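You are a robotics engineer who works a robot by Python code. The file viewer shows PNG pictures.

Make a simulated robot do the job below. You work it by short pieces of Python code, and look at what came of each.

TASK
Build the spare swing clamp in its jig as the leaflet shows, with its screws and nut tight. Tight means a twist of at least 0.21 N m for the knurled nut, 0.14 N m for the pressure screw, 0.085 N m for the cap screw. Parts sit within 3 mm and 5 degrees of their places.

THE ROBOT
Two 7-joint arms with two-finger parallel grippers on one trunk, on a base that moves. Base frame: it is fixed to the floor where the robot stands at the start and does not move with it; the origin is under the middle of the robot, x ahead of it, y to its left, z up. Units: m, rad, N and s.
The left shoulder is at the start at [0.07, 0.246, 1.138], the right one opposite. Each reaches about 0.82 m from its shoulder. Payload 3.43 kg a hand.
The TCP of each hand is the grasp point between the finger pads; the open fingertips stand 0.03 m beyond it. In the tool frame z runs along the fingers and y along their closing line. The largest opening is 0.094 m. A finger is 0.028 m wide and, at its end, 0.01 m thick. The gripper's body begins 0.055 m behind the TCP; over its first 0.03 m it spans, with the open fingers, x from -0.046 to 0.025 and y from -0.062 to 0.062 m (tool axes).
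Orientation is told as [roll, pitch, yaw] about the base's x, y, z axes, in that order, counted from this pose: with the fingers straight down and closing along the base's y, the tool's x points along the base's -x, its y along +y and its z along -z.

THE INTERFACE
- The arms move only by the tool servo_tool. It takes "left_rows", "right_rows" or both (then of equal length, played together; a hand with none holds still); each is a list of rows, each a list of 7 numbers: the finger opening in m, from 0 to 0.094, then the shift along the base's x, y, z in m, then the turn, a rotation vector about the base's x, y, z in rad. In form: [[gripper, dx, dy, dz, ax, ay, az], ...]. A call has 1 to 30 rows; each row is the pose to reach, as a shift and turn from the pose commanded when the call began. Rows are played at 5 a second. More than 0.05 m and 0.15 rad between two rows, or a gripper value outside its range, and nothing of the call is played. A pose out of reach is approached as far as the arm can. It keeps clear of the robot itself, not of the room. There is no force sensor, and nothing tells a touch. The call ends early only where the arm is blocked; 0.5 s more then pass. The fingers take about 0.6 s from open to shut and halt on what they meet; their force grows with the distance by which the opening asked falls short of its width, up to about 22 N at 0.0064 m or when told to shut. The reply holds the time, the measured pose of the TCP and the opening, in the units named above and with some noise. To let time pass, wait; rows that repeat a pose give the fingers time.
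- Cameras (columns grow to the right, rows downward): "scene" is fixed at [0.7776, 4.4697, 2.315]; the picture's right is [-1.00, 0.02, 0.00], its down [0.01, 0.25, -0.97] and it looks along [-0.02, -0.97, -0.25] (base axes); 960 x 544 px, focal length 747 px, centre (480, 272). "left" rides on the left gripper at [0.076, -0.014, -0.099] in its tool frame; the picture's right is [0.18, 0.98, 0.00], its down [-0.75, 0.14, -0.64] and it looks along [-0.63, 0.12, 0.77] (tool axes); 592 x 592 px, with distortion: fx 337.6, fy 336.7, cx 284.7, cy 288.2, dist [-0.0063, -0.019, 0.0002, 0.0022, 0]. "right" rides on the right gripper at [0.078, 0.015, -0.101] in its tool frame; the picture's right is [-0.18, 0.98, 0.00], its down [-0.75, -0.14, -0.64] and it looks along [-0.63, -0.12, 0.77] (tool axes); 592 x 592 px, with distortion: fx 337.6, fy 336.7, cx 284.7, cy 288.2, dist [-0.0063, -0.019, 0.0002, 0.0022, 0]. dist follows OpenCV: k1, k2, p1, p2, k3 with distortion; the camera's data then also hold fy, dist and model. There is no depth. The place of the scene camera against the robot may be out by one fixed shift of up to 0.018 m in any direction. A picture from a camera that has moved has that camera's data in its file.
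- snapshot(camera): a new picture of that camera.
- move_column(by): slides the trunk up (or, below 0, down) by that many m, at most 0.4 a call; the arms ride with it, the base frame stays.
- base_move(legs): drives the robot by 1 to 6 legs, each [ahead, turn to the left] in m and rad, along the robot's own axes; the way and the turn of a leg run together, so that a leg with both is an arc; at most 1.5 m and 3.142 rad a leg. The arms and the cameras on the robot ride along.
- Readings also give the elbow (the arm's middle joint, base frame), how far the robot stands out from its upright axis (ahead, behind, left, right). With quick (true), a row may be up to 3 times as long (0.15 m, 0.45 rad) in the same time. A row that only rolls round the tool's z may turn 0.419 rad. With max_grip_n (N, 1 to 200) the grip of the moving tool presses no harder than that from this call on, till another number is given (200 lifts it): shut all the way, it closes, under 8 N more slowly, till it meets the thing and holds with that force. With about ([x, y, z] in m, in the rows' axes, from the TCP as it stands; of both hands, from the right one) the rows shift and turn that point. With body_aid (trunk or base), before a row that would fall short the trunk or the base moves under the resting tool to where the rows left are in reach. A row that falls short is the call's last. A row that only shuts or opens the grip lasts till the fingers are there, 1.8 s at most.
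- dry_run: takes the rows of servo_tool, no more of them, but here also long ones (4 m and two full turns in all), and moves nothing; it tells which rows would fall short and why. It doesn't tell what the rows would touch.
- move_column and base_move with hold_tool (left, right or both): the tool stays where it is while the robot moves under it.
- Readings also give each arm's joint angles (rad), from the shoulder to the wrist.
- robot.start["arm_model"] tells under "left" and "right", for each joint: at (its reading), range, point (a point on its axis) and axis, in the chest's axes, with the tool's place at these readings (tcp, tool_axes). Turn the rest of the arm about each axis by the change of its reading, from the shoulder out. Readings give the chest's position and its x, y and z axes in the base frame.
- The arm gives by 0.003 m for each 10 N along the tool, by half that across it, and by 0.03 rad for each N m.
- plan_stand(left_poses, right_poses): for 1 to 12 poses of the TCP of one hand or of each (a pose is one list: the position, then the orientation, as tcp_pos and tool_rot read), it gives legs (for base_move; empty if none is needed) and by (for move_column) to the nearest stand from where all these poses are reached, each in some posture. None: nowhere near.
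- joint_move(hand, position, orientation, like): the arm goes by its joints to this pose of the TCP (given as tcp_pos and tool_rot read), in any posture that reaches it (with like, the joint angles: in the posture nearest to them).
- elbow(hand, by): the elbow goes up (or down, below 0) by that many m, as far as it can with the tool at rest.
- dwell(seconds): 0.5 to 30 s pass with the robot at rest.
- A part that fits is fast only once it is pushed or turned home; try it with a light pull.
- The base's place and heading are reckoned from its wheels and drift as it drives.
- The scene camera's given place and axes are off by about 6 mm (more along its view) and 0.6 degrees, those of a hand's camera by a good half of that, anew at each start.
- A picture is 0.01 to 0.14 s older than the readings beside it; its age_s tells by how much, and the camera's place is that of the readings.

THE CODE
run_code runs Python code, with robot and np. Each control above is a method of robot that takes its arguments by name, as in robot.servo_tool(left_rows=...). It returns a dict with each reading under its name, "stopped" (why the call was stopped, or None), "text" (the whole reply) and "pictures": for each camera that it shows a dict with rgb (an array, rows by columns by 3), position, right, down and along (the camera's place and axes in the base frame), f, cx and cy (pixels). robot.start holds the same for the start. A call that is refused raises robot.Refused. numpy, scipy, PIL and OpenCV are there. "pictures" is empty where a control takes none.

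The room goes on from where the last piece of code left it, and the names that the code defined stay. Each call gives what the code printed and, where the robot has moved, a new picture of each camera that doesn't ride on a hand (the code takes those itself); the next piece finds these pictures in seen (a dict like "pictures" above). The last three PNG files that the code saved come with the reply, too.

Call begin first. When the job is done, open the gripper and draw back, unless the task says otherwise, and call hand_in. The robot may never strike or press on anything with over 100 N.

Request:
begin()

```text
The code runs in /workdir/runs/start0.
time: 0.0
left_tcp_pos: [0.4245, -0.0082, 1.2079]
left_tool_rot: [0.0, -0.001, 0.001]
left_opening: 0.0941
left_joint angles: [2.85, -0.035, 0.744, 1.447, 0.368, -1.752, 1.288]
left_elbow: [0.1733, 0.2162, 1.41]
right_tcp_pos: [0.1863, -0.5949, 1.3291]
right_tool_rot: [0.002, 0.001, -0.002]
right_opening: 0.0939
right_joint angles: [2.662, 0.026, -1.785, 1.319, 2.738, 2.386, 0.588]
right_elbow: [0.1967, -0.2815, 1.3992]
trunk travel left (down, up): [-0.718, 0.122]
robot x, y, heading: [-0.0019, -0.0046, -0.002]
stands out: [0.479, 0.272, 0.311, 0.657]
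chest position: [-0.0003, -0.0001, 1.1378]
chest axes: [[1.0, 0.0, -0.0001], [0.0, 1.0, 0.0002], [0.0001, -0.0002, 1.0]]
at 0 s; pictures: scene
```

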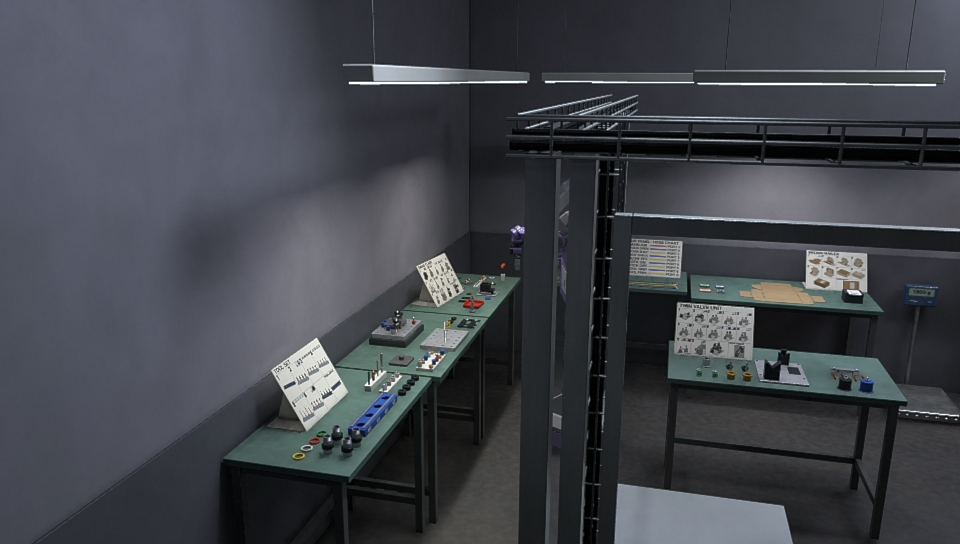

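```python
from PIL import Image
import cv2, json
print(robot.start.keys())
print(json.dumps(robot.start['arm_model'],default=str))
def save(p,name,scale=1):
    im=Image.fromarray(p['rgb'])
    if scale!=1: im=im.resize((int(im.width*scale),int(im.height*scale)),Image.LANCZOS)
    im.save(name)
for c in ['left','right']:
    r=robot.snapshot(camera=c)
    p=r['pictures'][c]
    print({k:v for k,v in p.items() if k!='rgb'})
    save(p,c+'.png',1.5)
s=robot.start['pictures']['scene']
Image.fromarray(s['rgb'][200:420,330:630]).resize((1200,880),Image.LANCZOS).save('sc.png')
print(r.keys())
```

```text
dict_keys(['stopped', 'text', 'time', 'left_tcp_pos', 'left_tool_rot', 'left_opening', 'left_joint angles', 'left_elbow', 'right_tcp_pos', 'right_tool_rot', 'right_opening', 'right_joint angles', 'right_elbow', 'trunk travel left (down, up)', 'robot x, y, heading', 'stands out', 'chest position', 'chest axes', 'pictures', 'arm_model'])
{"left": {"at": [2.84942, -0.03421, 0.74299, 1.4474, 0.36809, -1.75214, 1.28788], "range": [[-1.15192, 2.96706], [-0.40143, 2.56563], [-2.56563, 2.56563], [0.03491, 2.51327], [-2.86234, 2.86234], [-2.86234, 2.86234], [-3.00197, 3.00197]], "point": [[0.0699, 0.1773, 0.0], [0.0699, 0.2465, 0.0], [0.0949, 0.2435, 0.0832], [0.1739, 0.2166, 0.2702], [0.2578, 0.1458, 0.287], [0.4236, -0.0078, 0.261], [0.4236, -0.0078, 0.206]], "axis": [[0.0, -1.0, 0.0002], [-0.9577, 0.0001, 0.2879], [-0.2877, 0.0341, -0.9571], [0.6551, 0.736, -0.1707], [-0.7287, 0.6752, 0.1145], [-0.8316, -0.2416, 0.5001], [-0.0002, 0.0005, 1.0]], "slides": [false, false, false, false, false, false, false], "tcp": [0.4236, -0.0079, 0.071], "tool_axes": [[-1.0, -0.0001, -0.0002], [-0.0001, 1.0, -0.0005], [0.0002, -0.0005, -1.0]]}, "right": {"at": [2.66198, 0.02531, -1.78477, 1.31912,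 2.73825, 2.38517, 0.58853], "range": [[-1.15192, 2.96706], [-0.40143, 2.56563], [-2.56563, 2.56563], [0.03491, 2.51327], [-2.86234, 2.86234], [-2.86234, 2.86234], [-3.00197, 3.00197]], "point": [[0.0699, -0.1769, 0.0001], [0.0699, -0.2461, 0.0001], [0.11, -0.2483, 0.0772], [0.1975, -0.2824, 0.2592], [0.2038, -0.3778, 0.3156], [0.1859, -0.5944, 0.3826], [0.1859, -0.5944, 0.3276]], "axis": [[0.0, -1.0, 0.0002], [0.8872, -0.0001, -0.4614], [0.4612, -0.0252, 0.8869], [0.8645, -0.2123, -0.4556], [-0.0787, -0.9524, 0.2946], [0.4804, -0.7198, -0.501], [-0.0008, 0.0006, -1.0]], "slides": [false, false, false, false, false, false, false], "tcp": [0.1858, -0.5943, 0.1926], "tool_axes": [[-1.0, -0.0001, 0.0008], [-0.0001, 1.0, 0.0007], [-0.0008, 0.0006, -1.0]]}}
{'position': array([ 0.3475, -0.0227,  1.3068]), 'right': array([-0.1847,  0.9828, -0.    ]), 'down': array([0.7536, 0.1417, 0.6418]), 'along': array([ 0.6309,  0.1185, -0.7668]), 'f': 337.6, 'cx': 284.7, 'cy': 288.2, 'fy': 336.7, 'dist': array([-0.0063, -0.019 ,  0.0002,  0.0022,  0.    ]), 'model': 'radial', 'age_s': 0.104}
{'position': array([ 0.1086, -0.5808,  1.4318]), 'right': array([0.184 , 0.9829, 0.0018]), 'down': array([ 0.7542, -0.1423,  0.641 ]), 'along': array([ 0.6303, -0.1166, -0.7675]), 'f': 337.6, 'cx': 284.7, 'cy': 288.2, 'fy': 336.7, 'dist': array([-0.0063, -0.019 ,  0.0002,  0.0022,  0.    ]), 'model': 'radial', 'age_s': 0.104}
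dict_keys(['stopped', 'text', 'taken', 'pictures'])
at 0 s; pictures: left.png, right.png, sc.png
```

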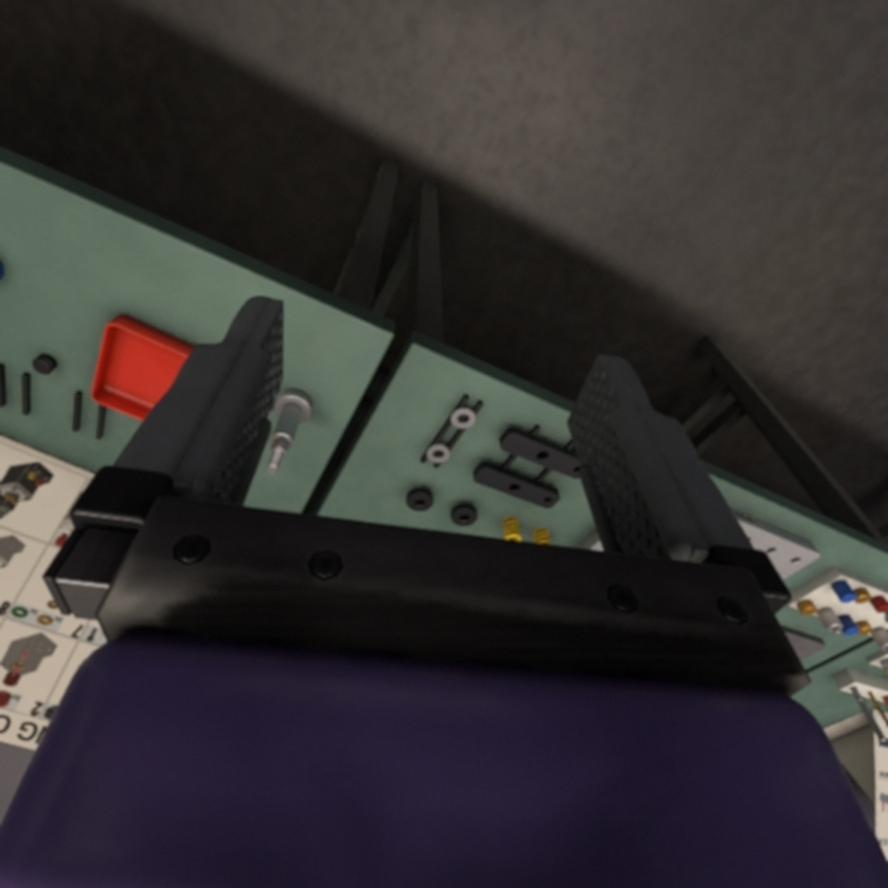

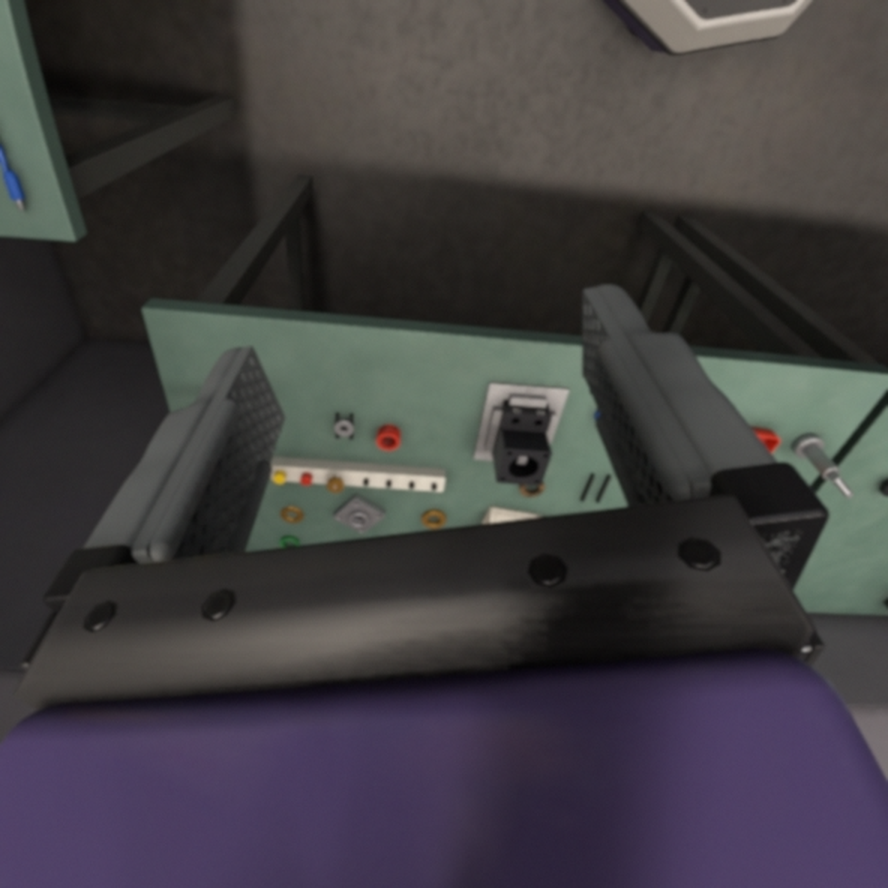

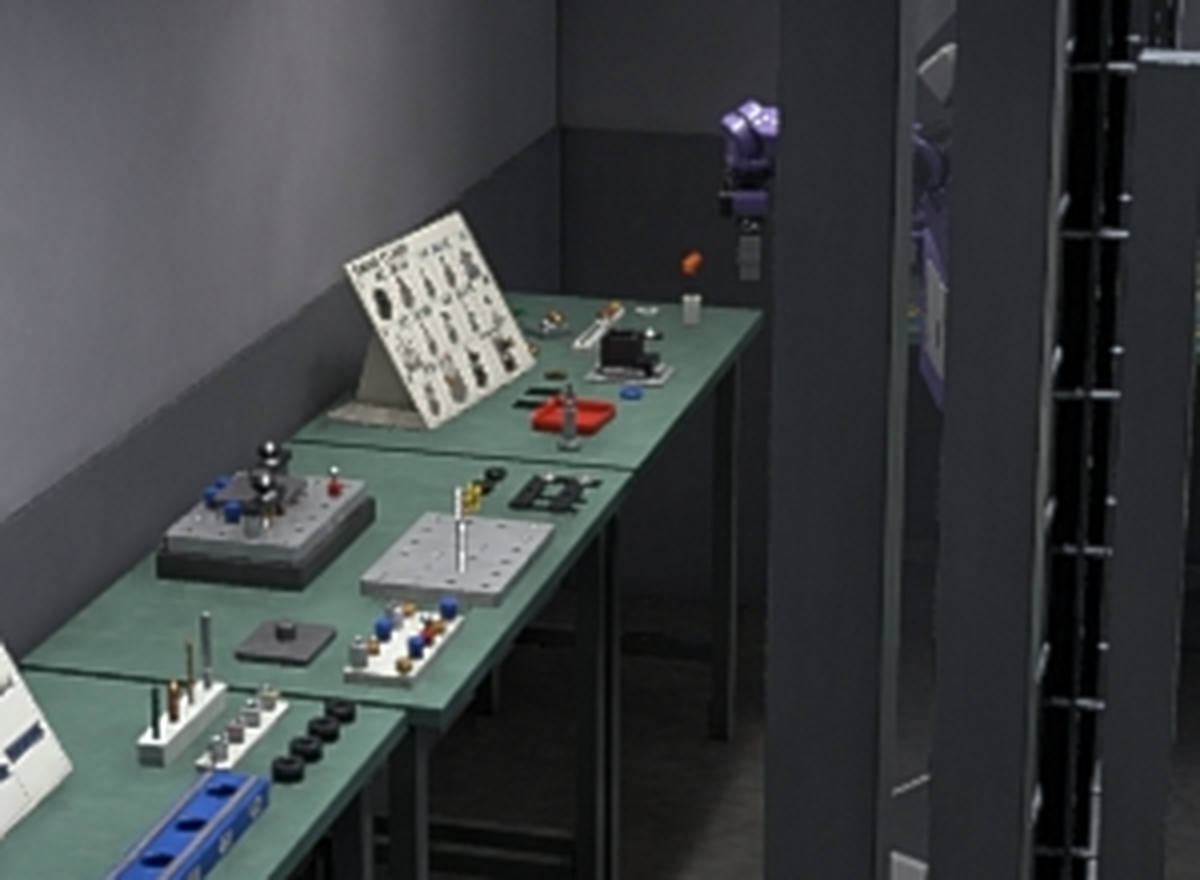

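```python
from scipy.spatial.transform import Rotation as Rot
import pickle, time
R0=np.diag([-1.,1,-1])
def rpy2R(rpy): return Rot.from_euler('xyz',rpy).as_matrix()@R0
def R2rpy(R): return Rot.from_matrix(R@R0).as_euler('xyz')
def Kd(p): return np.array([[p['f'],0,p['cx']],[0,p.get('fy',p['f']),p['cy']],[0,0,1.]]), np.array(p.get('dist',np.zeros(5)),float)
def camR(p):
    M=np.array([p['right'],p['down'],p['along']],float).T
    u,s,vt=np.linalg.svd(M); return u@vt
def ray(p,u,v):
    K,d=Kd(p)
    x=cv2.undistortPoints(np.array([[[u,v]]],float),K,d)[0,0]
    r=camR(p)@np.array([x[0],x[1],1.]); return r/np.linalg.norm(r)
def onz(p,u,v,z):
    r=ray(p,u,v); o=np.array(p['position']); return o+r*(z-o[2])/r[2]
def proj(p,X):
    K,d=Kd(p); X=np.atleast_2d(np.array(X,float))
    Xc=(X-np.array(p['position']))@camR(p)
    return cv2.projectPoints(Xc,np.zeros(3),np.zeros(3),K,d)[0][:,0]
def tri(obs):
    A=np.zeros((3,3));b=np.zeros(3)
    for p,u,v in obs:
        r=ray(p,u,v);M=np.eye(3)-np.outer(r,r);A+=M;b+=M@np.array(p['position'])
    X=np.linalg.solve(A,b)
    return X,[np.round(proj(p,X)[0]-[u,v],1).tolist() for p,u,v in obs]
P={}
def snap(c,name=None):
    p=robot.snapshot(camera=c)['pictures'][c]
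    if name: P[name]=p
    return p
L0=snap('left','L0');R0p=snap('right','R0')
print(tri([(L0,295/1.5,405/1.5),(R0p,808/1.5,445/1.5)]))
print(tri([(L0,275/1.5,468/1.5),(R0p,850/1.5,494/1.5)]))
print(tri([(L0,393/1.5,330/1.5),(R0p,885/1.5,372/1.5)]))
np.set_printoptions(precision=4,suppress=True)
for z in [0.75,0.8,0.85]:
    print(z,onz(R0p,145/1.5,305/1.5,z),onz(R0p,522/1.5,420/1.5,z),onz(L0,393/1.5,330/1.5,z),onz(L0,5/1.5,155/1.5,z))
```

```text
(array([ 0.70806026, -0.10522923,  0.85805758]), [[-0.5, 1.4], [0.1, -1.1]])
(array([ 0.70887819, -0.10440377,  0.95859523]), [[-0.6, 2.0], [-0.1, -1.5]])
(array([ 0.60966368, -0.01069395,  0.83130513]), [[-0.5, 1.1], [0.3, -0.9]])
0.75 [ 0.354  -1.0442  0.75  ] [ 0.6716 -0.519   0.75  ] [ 0.652  -0.0081  0.75  ] [ 0.526  -0.4218  0.75  ]
0.8 [ 0.336  -1.0102  0.8   ] [ 0.6303 -0.5235  0.8   ] [ 0.6247 -0.0094  0.8   ] [ 0.5099 -0.386   0.8   ]
0.85 [ 0.318  -0.9762  0.85  ] [ 0.589 -0.528  0.85 ] [ 0.5973 -0.0107  0.85  ] [ 0.4939 -0.3501  0.85  ]
at 0 s; pictures: none, as the robot has not moved
```

```python
ST=dict(robot.start)
CMD={h:(np.array(ST[h+'_tcp_pos'],float),rpy2R(ST[h+'_tool_rot'])) for h in ['left','right']}
GR={'left':0.094,'right':0.094}
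def upd(r):
    for k,v in r.items():
        if k not in('pictures','text'): ST[k]=v
    ST['text']=r.get('text')
    return r
def meas(h): return np.array(ST[h+'_tcp_pos'],float),rpy2R(ST[h+'_tool_rot'])
def resync(h=None):
    for k in ([h] if h else ['left','right']): CMD[k]=meas(k)
def rv(R): return Rot.from_matrix(R).as_rotvec()
def Rv(v): return Rot.from_rotvec(v).as_matrix()
def Rz(a): return Rv([0,0,a])
def status(h):
    p,R=meas(h);c,Rc=CMD[h]
    print(h,'pos',p,'rpy',np.degrees(R2rpy(R)).round(1),'open',ST[h+'_opening'],'err mm',((p-c)*1000).round(1),'deg',np.degrees(rv(R@Rc.T)).round(2),'q',np.round(ST[h+'_joint angles'],2),'stop',ST.get('stopped'))
def play(h,poses,**kw):
    """poses: list of (grip,pos,R) absolute"""
    for i in range(0,len(poses),30):
        ch=poses[i:i+30];p0,Rc=CMD[h]
        rows=[[float(g)]+(np.array(p)-p0).tolist()+rv(R@Rc.T).tolist() for g,p,R in ch]
        r=upd(robot.servo_tool(**{h+'_rows':rows},**kw))
        GR[h]=ch[-1][0]
        if r['stopped']:
            print('STOPPED',r['stopped']);resync(h);return r
        CMD[h]=(np.array(ch[-1][1],float),ch[-1][2])
    return r
def path(h,pos=None,R=None,g=None,step=0.03,astep=0.12,frm=None):
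    p0,Rc=frm if frm else CMD[h]
    pos=p0 if pos is None else np.array(pos,float);R=Rc if R is None else R;g=GR[h] if g is None else g
    w=rv(R@Rc.T);n=int(max(1,np.ceil(np.linalg.norm(pos-p0)/step-1e-6),np.ceil(np.linalg.norm(w)/astep-1e-6)))
    return [(g,p0+(pos-p0)*k/n,Rv(w*k/n)@Rc) for k in range(1,n+1)]
def dry(h,pos=None,R=None):
    p0,Rc=CMD[h];pos=p0 if pos is None else np.array(pos,float);R=Rc if R is None else R
    r=robot.dry_run(**{h+'_rows':[[GR[h]]+(pos-p0).tolist()+rv(R@Rc.T).tolist()]});return r['text']
def go(h,pos=None,R=None,g=None,step=0.03,astep=0.12,quiet=False,**kw):
    r=play(h,path(h,pos,R,g,step,astep),**kw)
    if not quiet: status(h)
    return r
def TR(yaw=0,pitch=0,roll=0): return rpy2R(np.radians([roll,pitch,yaw]))
def show(p,name,scale=1.5,flip=True,box=None):
    a=p['rgb']
    if box: a=a[box[1]:box[3],box[0]:box[2]]
    im=Image.fromarray(a).resize((int(a.shape[1]*scale),int(a.shape[0]*scale)),Image.BICUBIC)
    if flip: im=im.rotate(180)
    im.save(name)
print(dry('right',[0.55,-0.5,1.2],TR(-16,-30)))
print(robot.plan_stand(right_poses=[[0.6,-0.52,0.95,0,0,-0.28],[0.55,-0.85,0.9,0,0,-0.28]])['text'])
```

```text
right hand would fall short: row 1 (row 1: joint 1, 5 at its end (1 is at the shoulder); short by 0.261 m and 0.401 rad; another posture of the arm reaches the last pose; with body_aid the robot looks for a place from which the rows are in reach)
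legs: [[0.0, -0.983], [0.2704, 0.0], [0.0, 0.983]]
by: 0.0
at 0 s; pictures: scene
```

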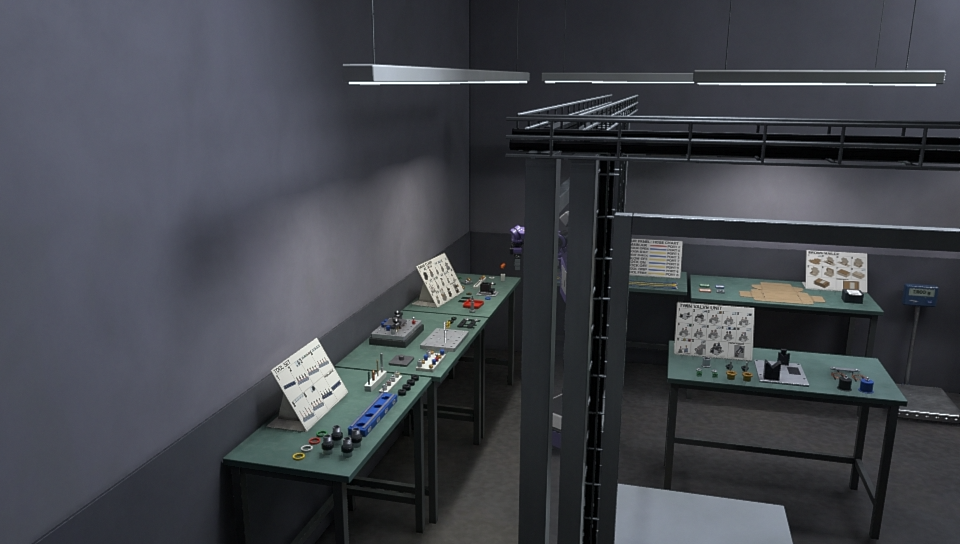

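```python
AM=robot.start['arm_model']
def fk(h,q,full=False):
    m=AM[h];R=np.eye(3);t=np.zeros(3);pts=[];axs=[]
    for i in range(7):
        a=np.array(m['axis'][i]);a=a/np.linalg.norm(a);c=np.array(m['point'][i])
        pts.append(R@c+t);axs.append(R@a)
        Ri=Rv(a*(q[i]-m['at'][i]));t=R@(c-Ri@c)+t;R=R@Ri
    p=R@np.array(m['tcp'])+t;Rt=R@np.array(m['tool_axes']).T
    return (p,Rt,np.array(pts),np.array(axs)) if full else (p,Rt)
def chest(): return np.array(ST['chest position']),np.array(ST['chest axes']).T
for h in ['left','right']:
    p,R=fk(h,ST[h+'_joint angles']);c,Rc=chest();print(Rc@p+c,R2rpy(Rc@R))
    p,R,pts,axs=fk(h,np.zeros(7),True);print(p,'\n',R,'\n',pts,'\n',axs)
print(dry('left',[0.4245,-0.05,1.25],TR(-40,-25)))
print(dry('right',[0.25,-0.59,1.33],TR(-10,-25)))
```

```text
[ 0.4231 -0.0085  1.209 ] [-0.0001 -0.001  -0.0008]
[ 0.0701  0.2462 -0.8141] 
 [[-1.      0.0001  0.0003]
 [ 0.0001  1.     -0.0003]
 [-0.0003 -0.0003 -1.    ]] 
 [[ 0.0699  0.1773  0.    ]
 [ 0.0699  0.2465 -0.    ]
 [ 0.0699  0.2464 -0.087 ]
 [ 0.0404  0.2464 -0.2896]
 [ 0.0701  0.2464 -0.3966]
 [ 0.0702  0.2463 -0.6241]
 [ 0.0701  0.2463 -0.6791]] 
 [[ 0.     -1.      0.0002]
 [ 1.      0.      0.0002]
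 [-0.0002  0.0003  1.    ]
 [ 0.      1.     -0.0003]
 [-0.0002  0.0003  1.    ]
 [-0.0002 -0.8658  0.5004]
 [-0.0003  0.0003  1.    ]]
[ 0.1854 -0.5945  1.3301] [ 0.0017  0.0006 -0.0003]
[ 0.0699 -0.2464 -0.8139] 
 [[-1.      0.0001 -0.0001]
 [ 0.0001  1.     -0.0004]
 [ 0.0001 -0.0003 -1.    ]] 
 [[ 0.0699 -0.1769  0.0001]
 [ 0.0699 -0.2461  0.0001]
 [ 0.0699 -0.2461 -0.0868]
 [ 0.0402 -0.2462 -0.2894]
 [ 0.0699 -0.2462 -0.3964]
 [ 0.0699 -0.2463 -0.6239]
 [ 0.0699 -0.2464 -0.6789]] 
 [[ 0.     -1.      0.0002]
 [-1.     -0.     -0.    ]
 [ 0.0001 -0.0003 -1.    ]
 [ 0.0001  1.     -0.0003]
 [ 0.     -0.0003 -1.    ]
 [-0.     -0.8661 -0.4999]
 [-0.0001 -0.0004 -1.    ]]
every row is in reach
right hand would fall short: row 1 (row 1: joint 1, 5 at its end (1 is at the shoulder); short by 0.026 m and 0.209 rad; another posture of the arm reaches the last pose; with body_aid the robot looks for a place from which the rows are in reach)
at 0 s; pictures: scene
```

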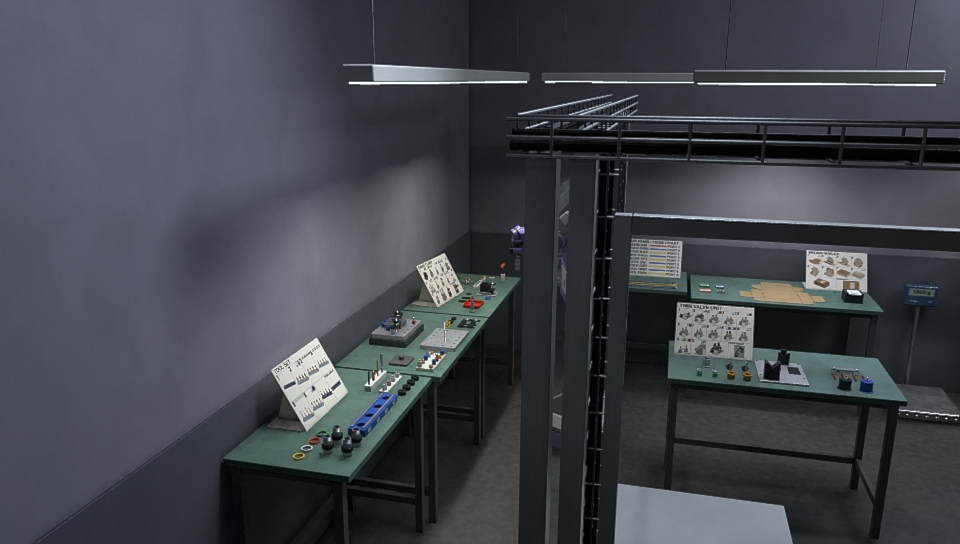

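```python
go('left',[0.4245,-0.05,1.25],TR(-50,-25))
p=snap('left','L1');show(p,'a.png',1.8)
```

```text
left pos [ 0.4239 -0.0513  1.2516] rpy [  0.1 -24.7 -50.1] open 0.0941 err mm [-0.6 -1.3  1.6] deg [ 0.27  0.16 -0.05] q [ 2.68  0.28  1.17  1.6  -0.24 -1.4   0.64] stop None
at 2 s; pictures: scene, a.png
```

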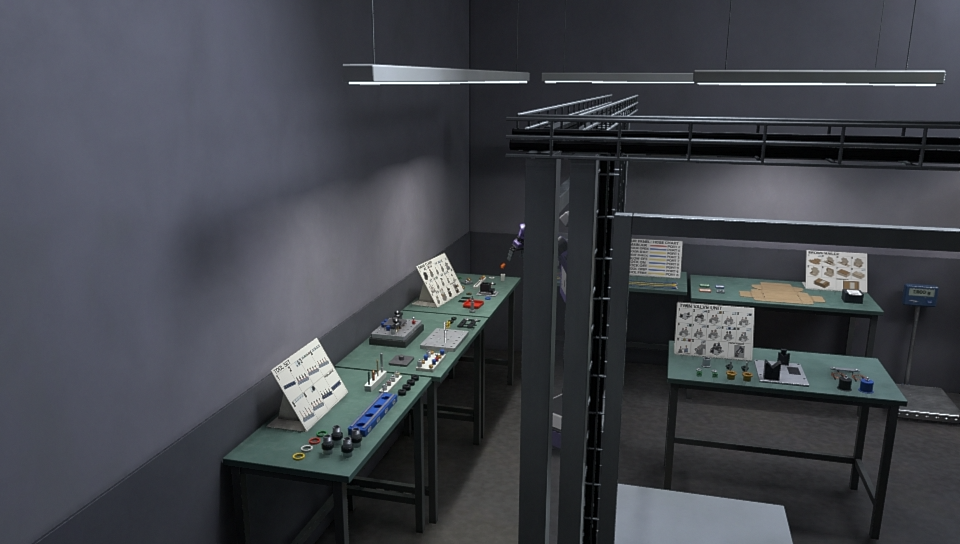

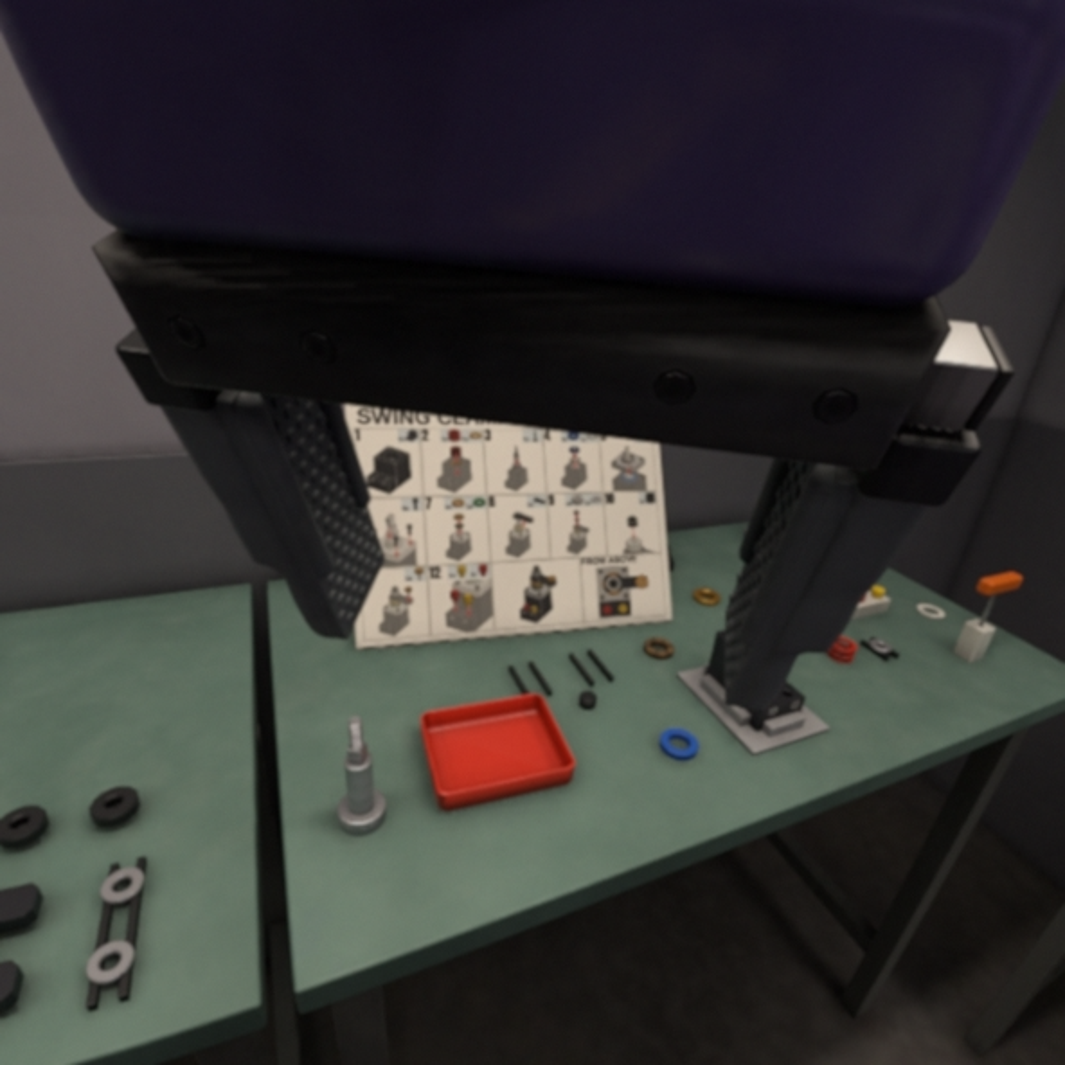

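```python
from scipy.optimize import least_squares
def fkfast(h,q):
    m=AMn[h];R=np.eye(3);t=np.zeros(3);pts=np.zeros((7,3));axs=np.zeros((7,3))
    for i in range(7):
        a=m['axis'][i];c=m['point'][i]
        pts[i]=R@c+t;axs[i]=R@a
        th=q[i]-m['at'][i];K=m['K'][i]
        Ri=np.eye(3)+np.sin(th)*K+(1-np.cos(th))*m['K2'][i];t=R@(c-Ri@c)+t;R=R@Ri
    return R@m['tcp']+t,R@m['T'],pts,axs
AMn={}
for h in AM:
    m=AM[h];ax=np.array(m['axis']);ax/=np.linalg.norm(ax,axis=1)[:,None]
    K=[np.array([[0,-a[2],a[1]],[a[2],0,-a[0]],[-a[1],a[0],0]]) for a in ax]
    u,s,vt=np.linalg.svd(np.array(m['tool_axes']).T)
    AMn[h]=dict(axis=ax,point=np.array(m['point']),at=np.array(m['at']),K=K,K2=[k@k for k in K],tcp=np.array(m['tcp']),T=u@vt,lo=np.array(m['range'])[:,0],hi=np.array(m['range'])[:,1])
def ik(h,p,R,q0,iters=60,center=0.0):
    m=AMn[h];q=np.array(q0,float);mid=(m['lo']+m['hi'])/2;rg=(m['hi']-m['lo'])/2
    for it in range(iters):
        pp,RR,pts,axs=fkfast(h,q)
        e=np.r_[p-pp,0.3*rv(R@RR.T)]
        J=np.vstack([np.cross(axs,pp-pts).T,0.3*axs.T])
        Ji=J.T@np.linalg.inv(J@J.T+1e-4*np.eye(6))
        dq=Ji@e
        if center and it<iters-10:
            g=-((q-mid)/rg)**5;dq+=center*(np.eye(7)-Ji@J)@g
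        n=np.abs(dq).max()
        if n>0.4:dq*=0.4/n
        q=np.clip(q+dq,m['lo']+0.02,m['hi']-0.02)
        if not center and np.linalg.norm(e)<1e-4:break
    pp,RR,pts,axs=fkfast(h,q)
    return q,np.linalg.norm(np.r_[p-pp,0.3*rv(R@RR.T)]),pts
def iks(h,p,R,n=30,seed=0):
    rng=np.random.default_rng(seed);m=AMn[h];out=[]
    for k in range(n):
        q,e,pts=ik(h,np.array(p,float),R,rng.uniform(m['lo'],m['hi']),center=0.5)
        if e<1e-3:
            mg=np.minimum(q-m['lo'],m['hi']-q).min()
            if all(np.abs(q-o[0]).max()>0.5 for o in out): out.append((q,mg,pts[3]))
    return sorted(out,key=lambda o:-o[1])
for p in [[0.45,-0.1,-0.2],[0.45,0.1,-0.2],[0.45,-0.4,-0.2],[0.55,-0.2,-0.25],[0.45,-0.1,-0.35]]:
    print(p)
    for o in iks('right',p,TR(0),n=16): print('  ',o[0].round(2),round(o[1],2),o[2].round(2))
```

```text
[0.45, -0.1, -0.2]
   [ 2.01  0.58  1.06  1.92  1.43  1.45 -2.36] 0.59 [ 0.31 -0.38  0.1 ]
   [ 1.26  0.65  1.88  1.92 -0.99 -2.19  1.99] 0.59 [ 0.31 -0.4  -0.07]
   [ 2.07  0.56  1.    1.92 -0.86 -1.39  1.58] 0.59 [ 0.31 -0.38  0.11]
   [ 0.89  0.48  2.28  1.92 -0.19  2.83  2.98] 0.02 [ 0.29 -0.36 -0.15]
[0.45, 0.1, -0.2]
   [ 1.82 -0.02  1.28  1.41  1.4   1.58 -2.26] 0.39 [ 0.35 -0.21  0.06]
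   [ 1.89 -0.04  1.19  1.41 -0.74 -1.5   1.76] 0.36 [ 0.35 -0.21  0.08]
[0.45, -0.4, -0.2]
   [ 1.88  1.42  1.21  1.91 -0.98 -1.82  1.05] 0.6 [ 0.14 -0.53  0.01]
   [ 2.32 -0.34 -0.72  1.91 -2.49  1.1   1.79] 0.07 [ 0.29 -0.17  0.17]
[0.55, -0.2, -0.25]
   [ 1.94  0.62  0.9   1.56 -0.86 -1.34  1.15] 0.95 [ 0.31 -0.39  0.07]
   [ 1.9   0.63  0.94  1.56  1.48  1.37 -2.75] 0.25 [ 0.31 -0.4   0.06]
   [ 1.47  0.75  1.54  1.56  0.95  1.77 -2.88] 0.13 [ 0.3  -0.42 -0.02]
   [0.92 0.59 2.3  1.56 0.14 2.35 2.96] 0.04 [ 0.28 -0.39 -0.14]
[0.45, -0.1, -0.35]
   [ 1.7   0.49  0.96  1.79  1.25  1.18 -2.2 ] 0.72 [ 0.34 -0.36  0.02]
   [ 1.94  0.28  0.66  1.79 -1.06 -0.87  1.45] 0.68 [ 0.34 -0.31  0.08]
   [ 0.39  0.26  2.5   1.79 -0.52  2.51  2.88] 0.07 [ 0.2  -0.3  -0.25]
at 2 s; pictures: none, as the robot has not moved
```

```python
def jmove(h,pos,R,like=None):
    kw={} if like is None else {'like':[float(x) for x in like]}
    r=upd(robot.joint_move(hand=h,position=[float(x) for x in pos],orientation=R2rpy(R).tolist(),**kw))
    if r['stopped']: print('STOPPED',r['stopped']);resync(h)
    else: CMD[h]=(np.array(pos,float),R)
    status(h);return r
def toC(p,R):
    c,Rc=chest();return Rc.T@(np.array(p)-c),Rc.T@R
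for h,y in [('right',-0.25),('left',0.2)]:
    for o in iks(h,*toC([0.42,y,1.15],TR(0)),n=16): print(h,o[0].round(2),round(o[1],2),o[2].round(2))
go('left',[0.42,0.18,1.17],TR(0))
```

```text
right [ 2.45  1.03  1.16  1.93 -0.27 -2.19  1.63] 0.52 [ 0.19 -0.48  0.13]
left [ 2.43  0.9   1.19  1.92 -0.28 -2.09  1.67] 0.54 [0.21 0.46 0.15]
left [-0.67  2.26 -2.01  1.92  1.48  2.06 -2.89] 0.11 [0.21 0.45 0.15]
left [ 2.44  0.9   1.18  1.92  1.45  2.08 -2.89] 0.11 [0.21 0.46 0.15]
left pos [0.4191 0.1802 1.1706] rpy [-0.2  0.2 -0.1] open 0.0941 err mm [-0.9  0.2  0.6] deg [-0.23  0.17 -0.11] q [ 2.74  0.7   0.86  1.87 -0.15 -1.87  1.43] stop None
at 5 s; pictures: scene
```

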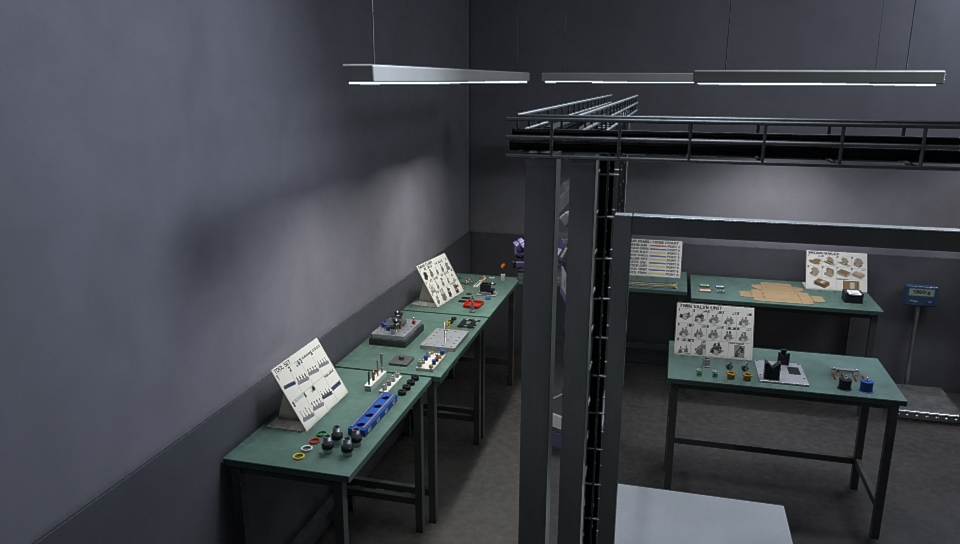

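```python
jmove('right',[0.40,-0.27,1.19],TR(0),like=[2.6,0.9,1.0,1.93,-0.2,-2.0,1.5])
print(ST['text'])
p=snap('right','R1');show(p,'a.png',1.5)
```

```text
right pos [ 0.4005 -0.2703  1.1896] rpy [ 0.1 -0.1  0. ] open 0.0939 err mm [ 0.5 -0.3 -0.4] deg [ 0.06 -0.06  0.  ] q [ 2.68  1.04  1.    1.92 -0.12 -2.28  1.62] stop None
time: 16.7
left_tcp_pos: [0.4195, 0.1795, 1.1701]
left_tool_rot: [-0.003, 0.003, -0.004]
left_opening: 0.0941
left_joint angles: [2.737, 0.702, 0.855, 1.874, -0.157, -1.869, 1.431]
left_elbow: [0.1819, 0.4155, 1.347]
right_tcp_pos: [0.4005, -0.2703, 1.1896]
right_tool_rot: [0.001, -0.001, 0.0]
right_opening: 0.0939
right_joint angles: [2.684, 1.038, 1.005, 1.916, -0.119, -2.278, 1.621]
right_elbow: [0.1571, -0.482, 1.2827]
trunk travel left (down, up): [-0.718, 0.122]
robot x, y, heading: [-0.0019, -0.0046, -0.002]
stands out: [0.474, 0.272, 0.495, 0.56]
chest position: [0.0003, 0.0002, 1.1381]
chest axes: [[1.0, 0.0, -0.0002], [0.0, 1.0, 0.0], [0.0002, 0.0, 1.0]]
at 17 s; pictures: scene, a.png
```

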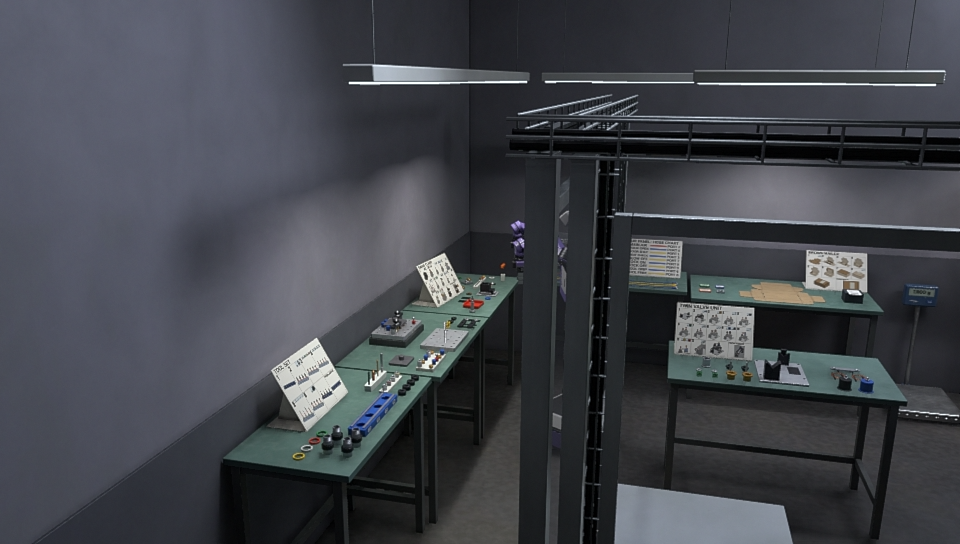

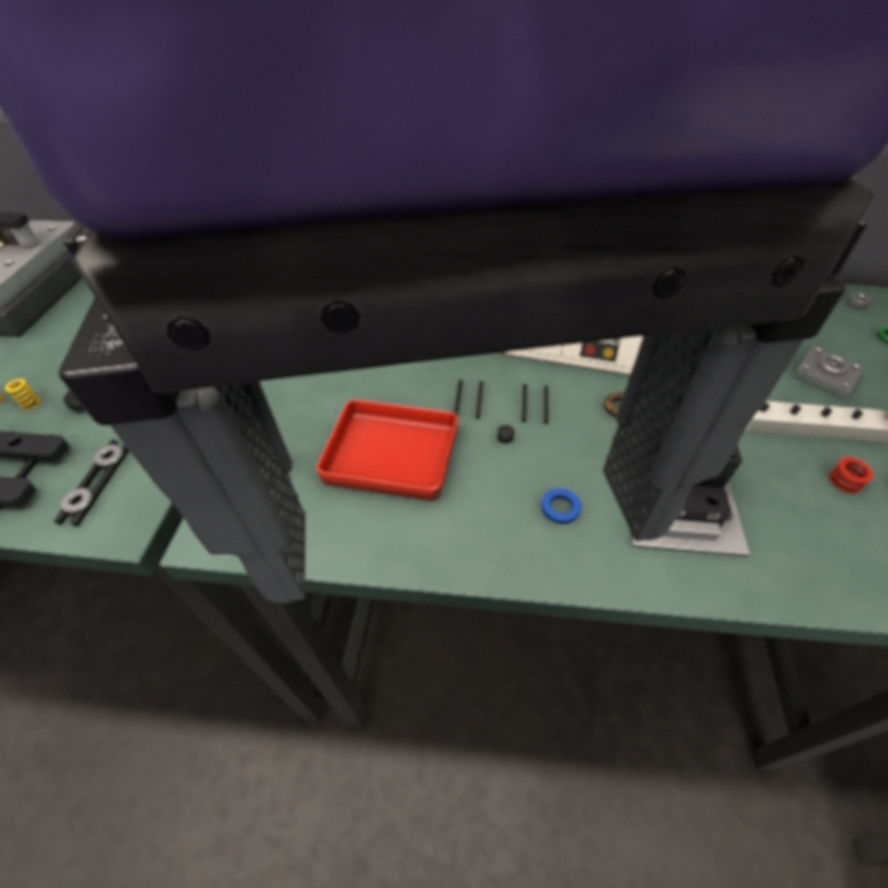

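```python
def uv(x,y,s=1.5): return 591.5-x/s,591.5-y/s
a=onz(P['R1'],*uv(165,568),0.835);b=onz(P['R1'],*uv(880,628),0.835);c=onz(P['R0'],145/1.5,305/1.5,0.835)
print(a,b,c,np.degrees(np.arctan2(*(a-b)[:2])),np.degrees(np.arctan2(*(a-c)[:2])))
print(tri([(P['R1'],*uv(561,505)),(P['L1'],*uv(679,744,1.8))]))
print(tri([(P['R1'],*uv(748,553)),(P['L1'],*uv(828,727,1.8)),(P['R0'],490/1.5,383/1.5)]))
```

```text
[ 0.6074 -0.0116  0.835 ] [ 0.4203 -0.67    0.835 ] [ 0.3234 -0.9864  0.835 ] 15.8567860394231 16.240018443286427
(array([ 0.597 , -0.4117,  0.8586]), [[0.2, 2.0], [-0.9, -1.5]])
(array([ 0.5096, -0.5685,  0.8608]), [[2.2, 2.3], [-2.4, -2.0], [-0.4, 1.0]])
at 17 s; pictures: none, as the robot has not moved
```

```python
tx,ty=0.118,-0.387;hd=np.radians(-16)
a=np.arctan2(ty,tx);d=np.hypot(tx,ty)
r=upd(robot.base_move(legs=[[0,float(a)],[float(d),0],[0,float(hd-a)]]));print(r['text']);resync()
p=snap('right','R2');show(p,'a.png',1.5)
p=snap('left','L2');show(p,'b.png',1.5)
```

```text
time: 25.1
left_tcp_pos: [0.5637, -0.3378, 1.1709]
left_tool_rot: [-0.004, 0.002, -0.295]
left_opening: 0.0941
left_joint angles: [2.738, 0.7, 0.852, 1.874, -0.157, -1.866, 1.428]
left_elbow: [0.404, -0.0427, 1.3506]
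right_tcp_pos: [0.4163, -0.7636, 1.1896]
right_tool_rot: [0.003, -0.001, -0.292]
right_opening: 0.0939
right_joint angles: [2.688, 1.038, 1.002, 1.916, -0.119, -2.274, 1.62]
right_elbow: [0.1239, -0.8994, 1.2809]
trunk travel left (down, up): [-0.719, 0.121]
robot x, y, heading: [0.1133, -0.3918, -0.295]
stands out: [0.474, 0.272, 0.494, 0.56]
chest position: [0.1097, -0.3904, 1.1391]
chest axes: [[0.9577, -0.2878, -0.0001], [0.2878, 0.9577, 0.0004], [0.0, -0.0005, 1.0]]
at 25 s; pictures: scene, a.png, b.png
```

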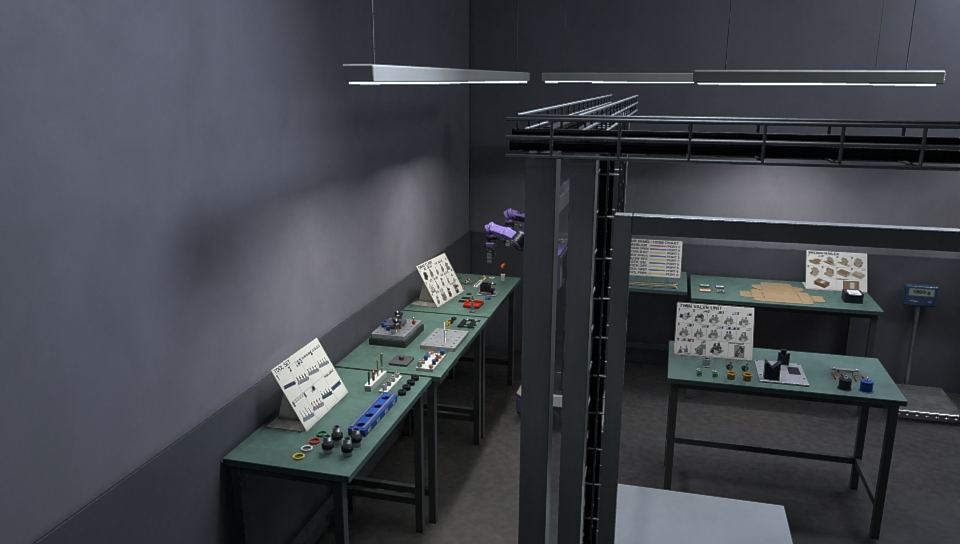

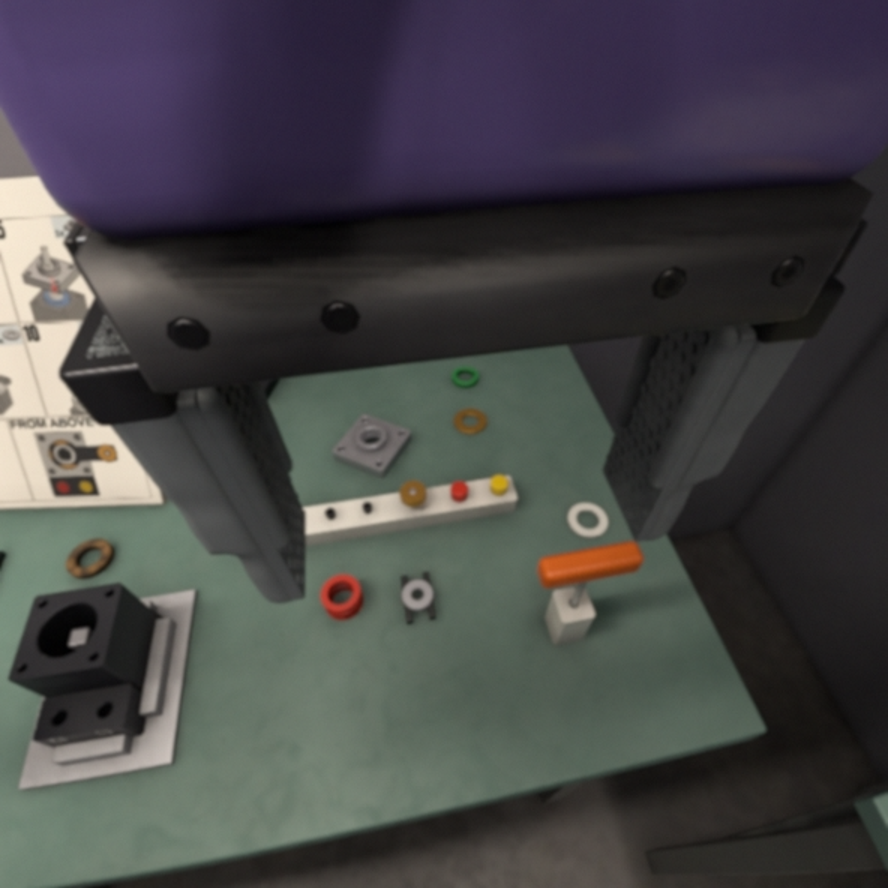

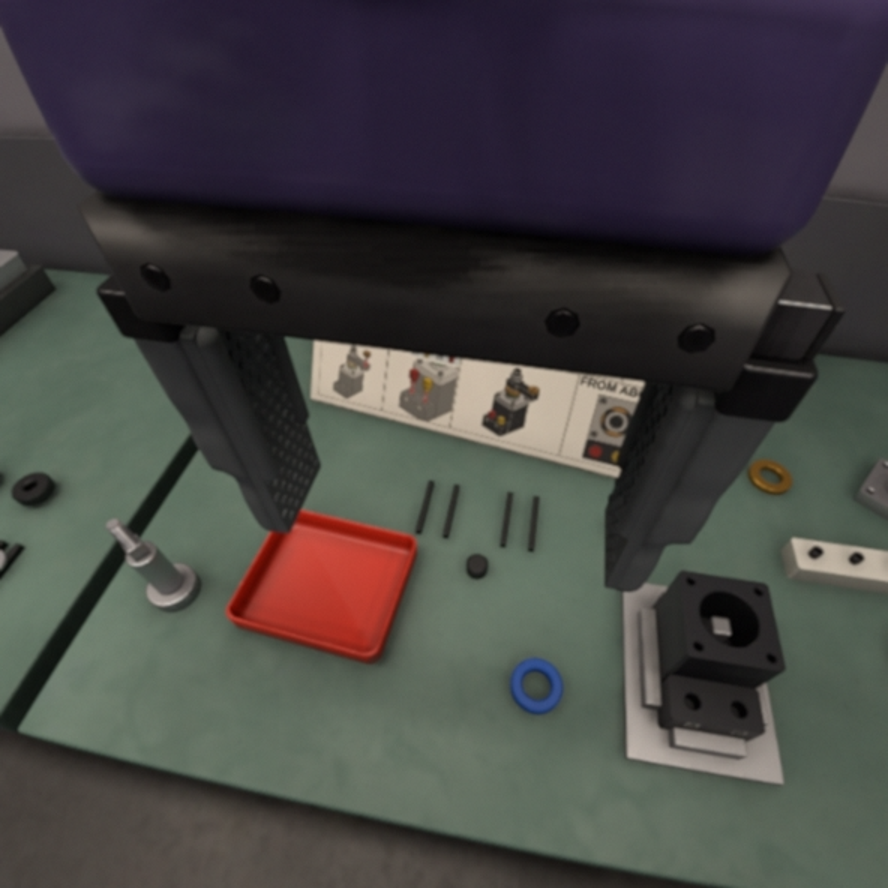

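```python
WO=np.array([0.1097,-0.3904,0]);WR=Rz(np.radians(-16))
def b2w(p): return WR.T@(np.array(p,float)-WO)
def w2b(p): return WR@np.array(p,float)+WO
def pw(p):
    p=dict(p);p['position']=b2w(p['position'])
    for k in['right','down','along']:p[k]=WR.T@np.array(p[k])
    return p
for k in P:P[k]=pw(P[k])
def snap(c,name=None):
    p=pw(robot.snapshot(camera=c)['pictures'][c]);p['cam']=c
    if name: P[name]=p
    return p
def meas(h): return b2w(ST[h+'_tcp_pos']),WR.T@rpy2R(ST[h+'_tool_rot'])
def chest(): return b2w(ST['chest position']),WR.T@np.array(ST['chest axes']).T
def mkrows(h,ch):
    p0,Rc=CMD[h]
    return [[float(g)]+(WR@(np.array(p)-p0)).tolist()+(WR@rv(R@Rc.T)).tolist() for g,p,R in ch]
def play(h,poses,**kw):
    for i in range(0,len(poses),30):
        ch=poses[i:i+30]
        r=upd(robot.servo_tool(**{h+'_rows':mkrows(h,ch)},**kw))
        GR[h]=ch[-1][0]
        if r['stopped']:
            print('STOPPED',r['stopped']);resync(h);return r
        CMD[h]=(np.array(ch[-1][1],float),ch[-1][2])
    return r
def dry(h,pos=None,R=None):
    p0,Rc=CMD[h];pos=p0 if pos is None else np.array(pos,float);R=Rc if R is None else R
    return robot.dry_run(**{h+'_rows':mkrows(h,[(GR[h],pos,R)])})['text']
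def jmove(h,pos,R,like=None):
    kw={} if like is None else {'like':[float(x) for x in like]}
    r=upd(robot.joint_move(hand=h,position=w2b(pos).tolist(),orientation=R2rpy(WR@R).tolist(),**kw))
    if r['stopped']: print('STOPPED',r['stopped']);resync(h)
    else: CMD[h]=(np.array(pos,float),R)
    status(h);return r
resync();status('left');status('right')
print(tri([(P['L2'],*uv(310,400)),(P['L1'],*uv(355,648,1.8))]))
print(tri([(P['R2'],*uv(162,503)),(P['L1'],*uv(672,620,1.8))]))
print(tri([(P['R2'],*uv(22,786)),(P['L2'],*uv(627,759))]))
print(tri([(P['R2'],*uv(172,764)),(P['L2'],*uv(783,782))]))
print(tri([(P['R2'],*uv(122,585)),(P['L2'],*uv(766,582))]))
print(tri([(P['R2'],*uv(56,270)),(P['L1'],*uv(630,465,1.8))]))
s=pw(robot.start['pictures']['scene'])
print(tri([(s,330+345/4,200+265/4),(P['L1'],*uv(338,395,1.8))]))
```

```text
left pos [0.4219 0.1757 1.1709] rpy [-0.2  0.1 -0.9] open 0.0941 err mm [0. 0. 0.] deg [0. 0. 0.] q [ 2.74  0.7   0.85  1.87 -0.16 -1.87  1.43] stop None
right pos [ 0.3976 -0.2742  1.1896] rpy [ 0.2 -0.1 -0.7] open 0.0939 err mm [0. 0. 0.] deg [0. 0. 0.] q [ 2.69  1.04  1.    1.92 -0.12 -2.27  1.62] stop None
(array([0.7266, 0.4004, 0.8725]), [[0.8, 2.5], [-1.1, -1.7]])
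(array([ 0.6743, -0.0138,  0.8627]), [[1.0, 2.3], [-0.7, -1.4]])
(array([0.4283, 0.0541, 0.8519]), [[-0.0, 0.0], [0.0, -0.0]])
(array([ 0.4281, -0.0563,  0.8503]), [[-0.2, 2.6], [-0.1, -2.8]])
(array([ 0.5457, -0.0324,  0.9237]), [[0.1, 1.5], [0.1, -1.5]])
(array([0.7953, 0.0132, 1.055 ]), [[-0.5, -1.0], [0.1, 0.5]])
(array([0.9055, 0.3815, 1.1297]), [[-0.1, -0.4], [0.1, -1.3]])
at 25 s; pictures: none, as the robot has not moved
```

```python
CAMT={'left':(np.array([0.076,-0.014,-0.099]),None),'right':(np.array([0.078,0.015,-0.101]),None)}
for h in CAMT:
    p=snap(h);t,R=meas(h)
    CAMT[h]=(R.T@(p['position']-t),R.T@camR(p));print(CAMT[h])
def lookpose(h,target,dist,d,v=200,u=285,rightv=None):
    d=np.array(d,float);d/=np.linalg.norm(d)
    rc=np.array([(u-284.7)/337.6,(v-288.2)/336.7,1]);rc/=np.linalg.norm(rc)
    xr=np.array([0,1.,0]) if rightv is None else np.array(rightv,float)
    xr=xr-d*(xr@d);xr/=np.linalg.norm(xr)
    xc=np.array([1.,0,0]);xc=xc-rc*(xc@rc);xc/=np.linalg.norm(xc)
    Rc=np.array([xr,np.cross(d,xr),d]).T@np.array([xc,np.cross(rc,xc),rc])
    R=Rc@CAMT[h][1].T
    return np.array(target)-d*dist-R@CAMT[h][0],R
LN=np.array([0.86,-0.11,-0.5]);LC=np.array([0.78,0.185,0.99]);LU=np.array([0.126,0.992,0])
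t,R=lookpose('left',LC,0.36,LN,v=170,rightv=LU);print(t,np.degrees(R2rpy(R)));print(dry('left',t,R))
go('left',t,R)
p=snap('left','F0');show(p,'a.png',2)
```

```text
(array([ 0.0752, -0.0142, -0.0976]), array([[ 0.1859, -0.7541, -0.6299],
       [ 0.9826,  0.1421,  0.1199],
       [-0.001 , -0.6412,  0.7674]]))
(array([ 0.0778,  0.0149, -0.1007]), array([[-0.1846, -0.7534, -0.6311],
       [ 0.9828, -0.1418, -0.1183],
       [-0.0004, -0.6421,  0.7666]]))
[0.5908 0.209  1.1432] [  8.6017 -38.695  -21.0626]
every row is in reach
left pos [0.5924 0.2074 1.1423] rpy [  8.7 -38.6 -21.2] open 0.0941 err mm [ 1.6 -1.6 -0.9] deg [ 0.13  0.1  -0.06] q [ 2.44  0.87  0.96  1.84 -1.2  -1.2   0.97] stop None
at 27 s; pictures: scene, a.png
```

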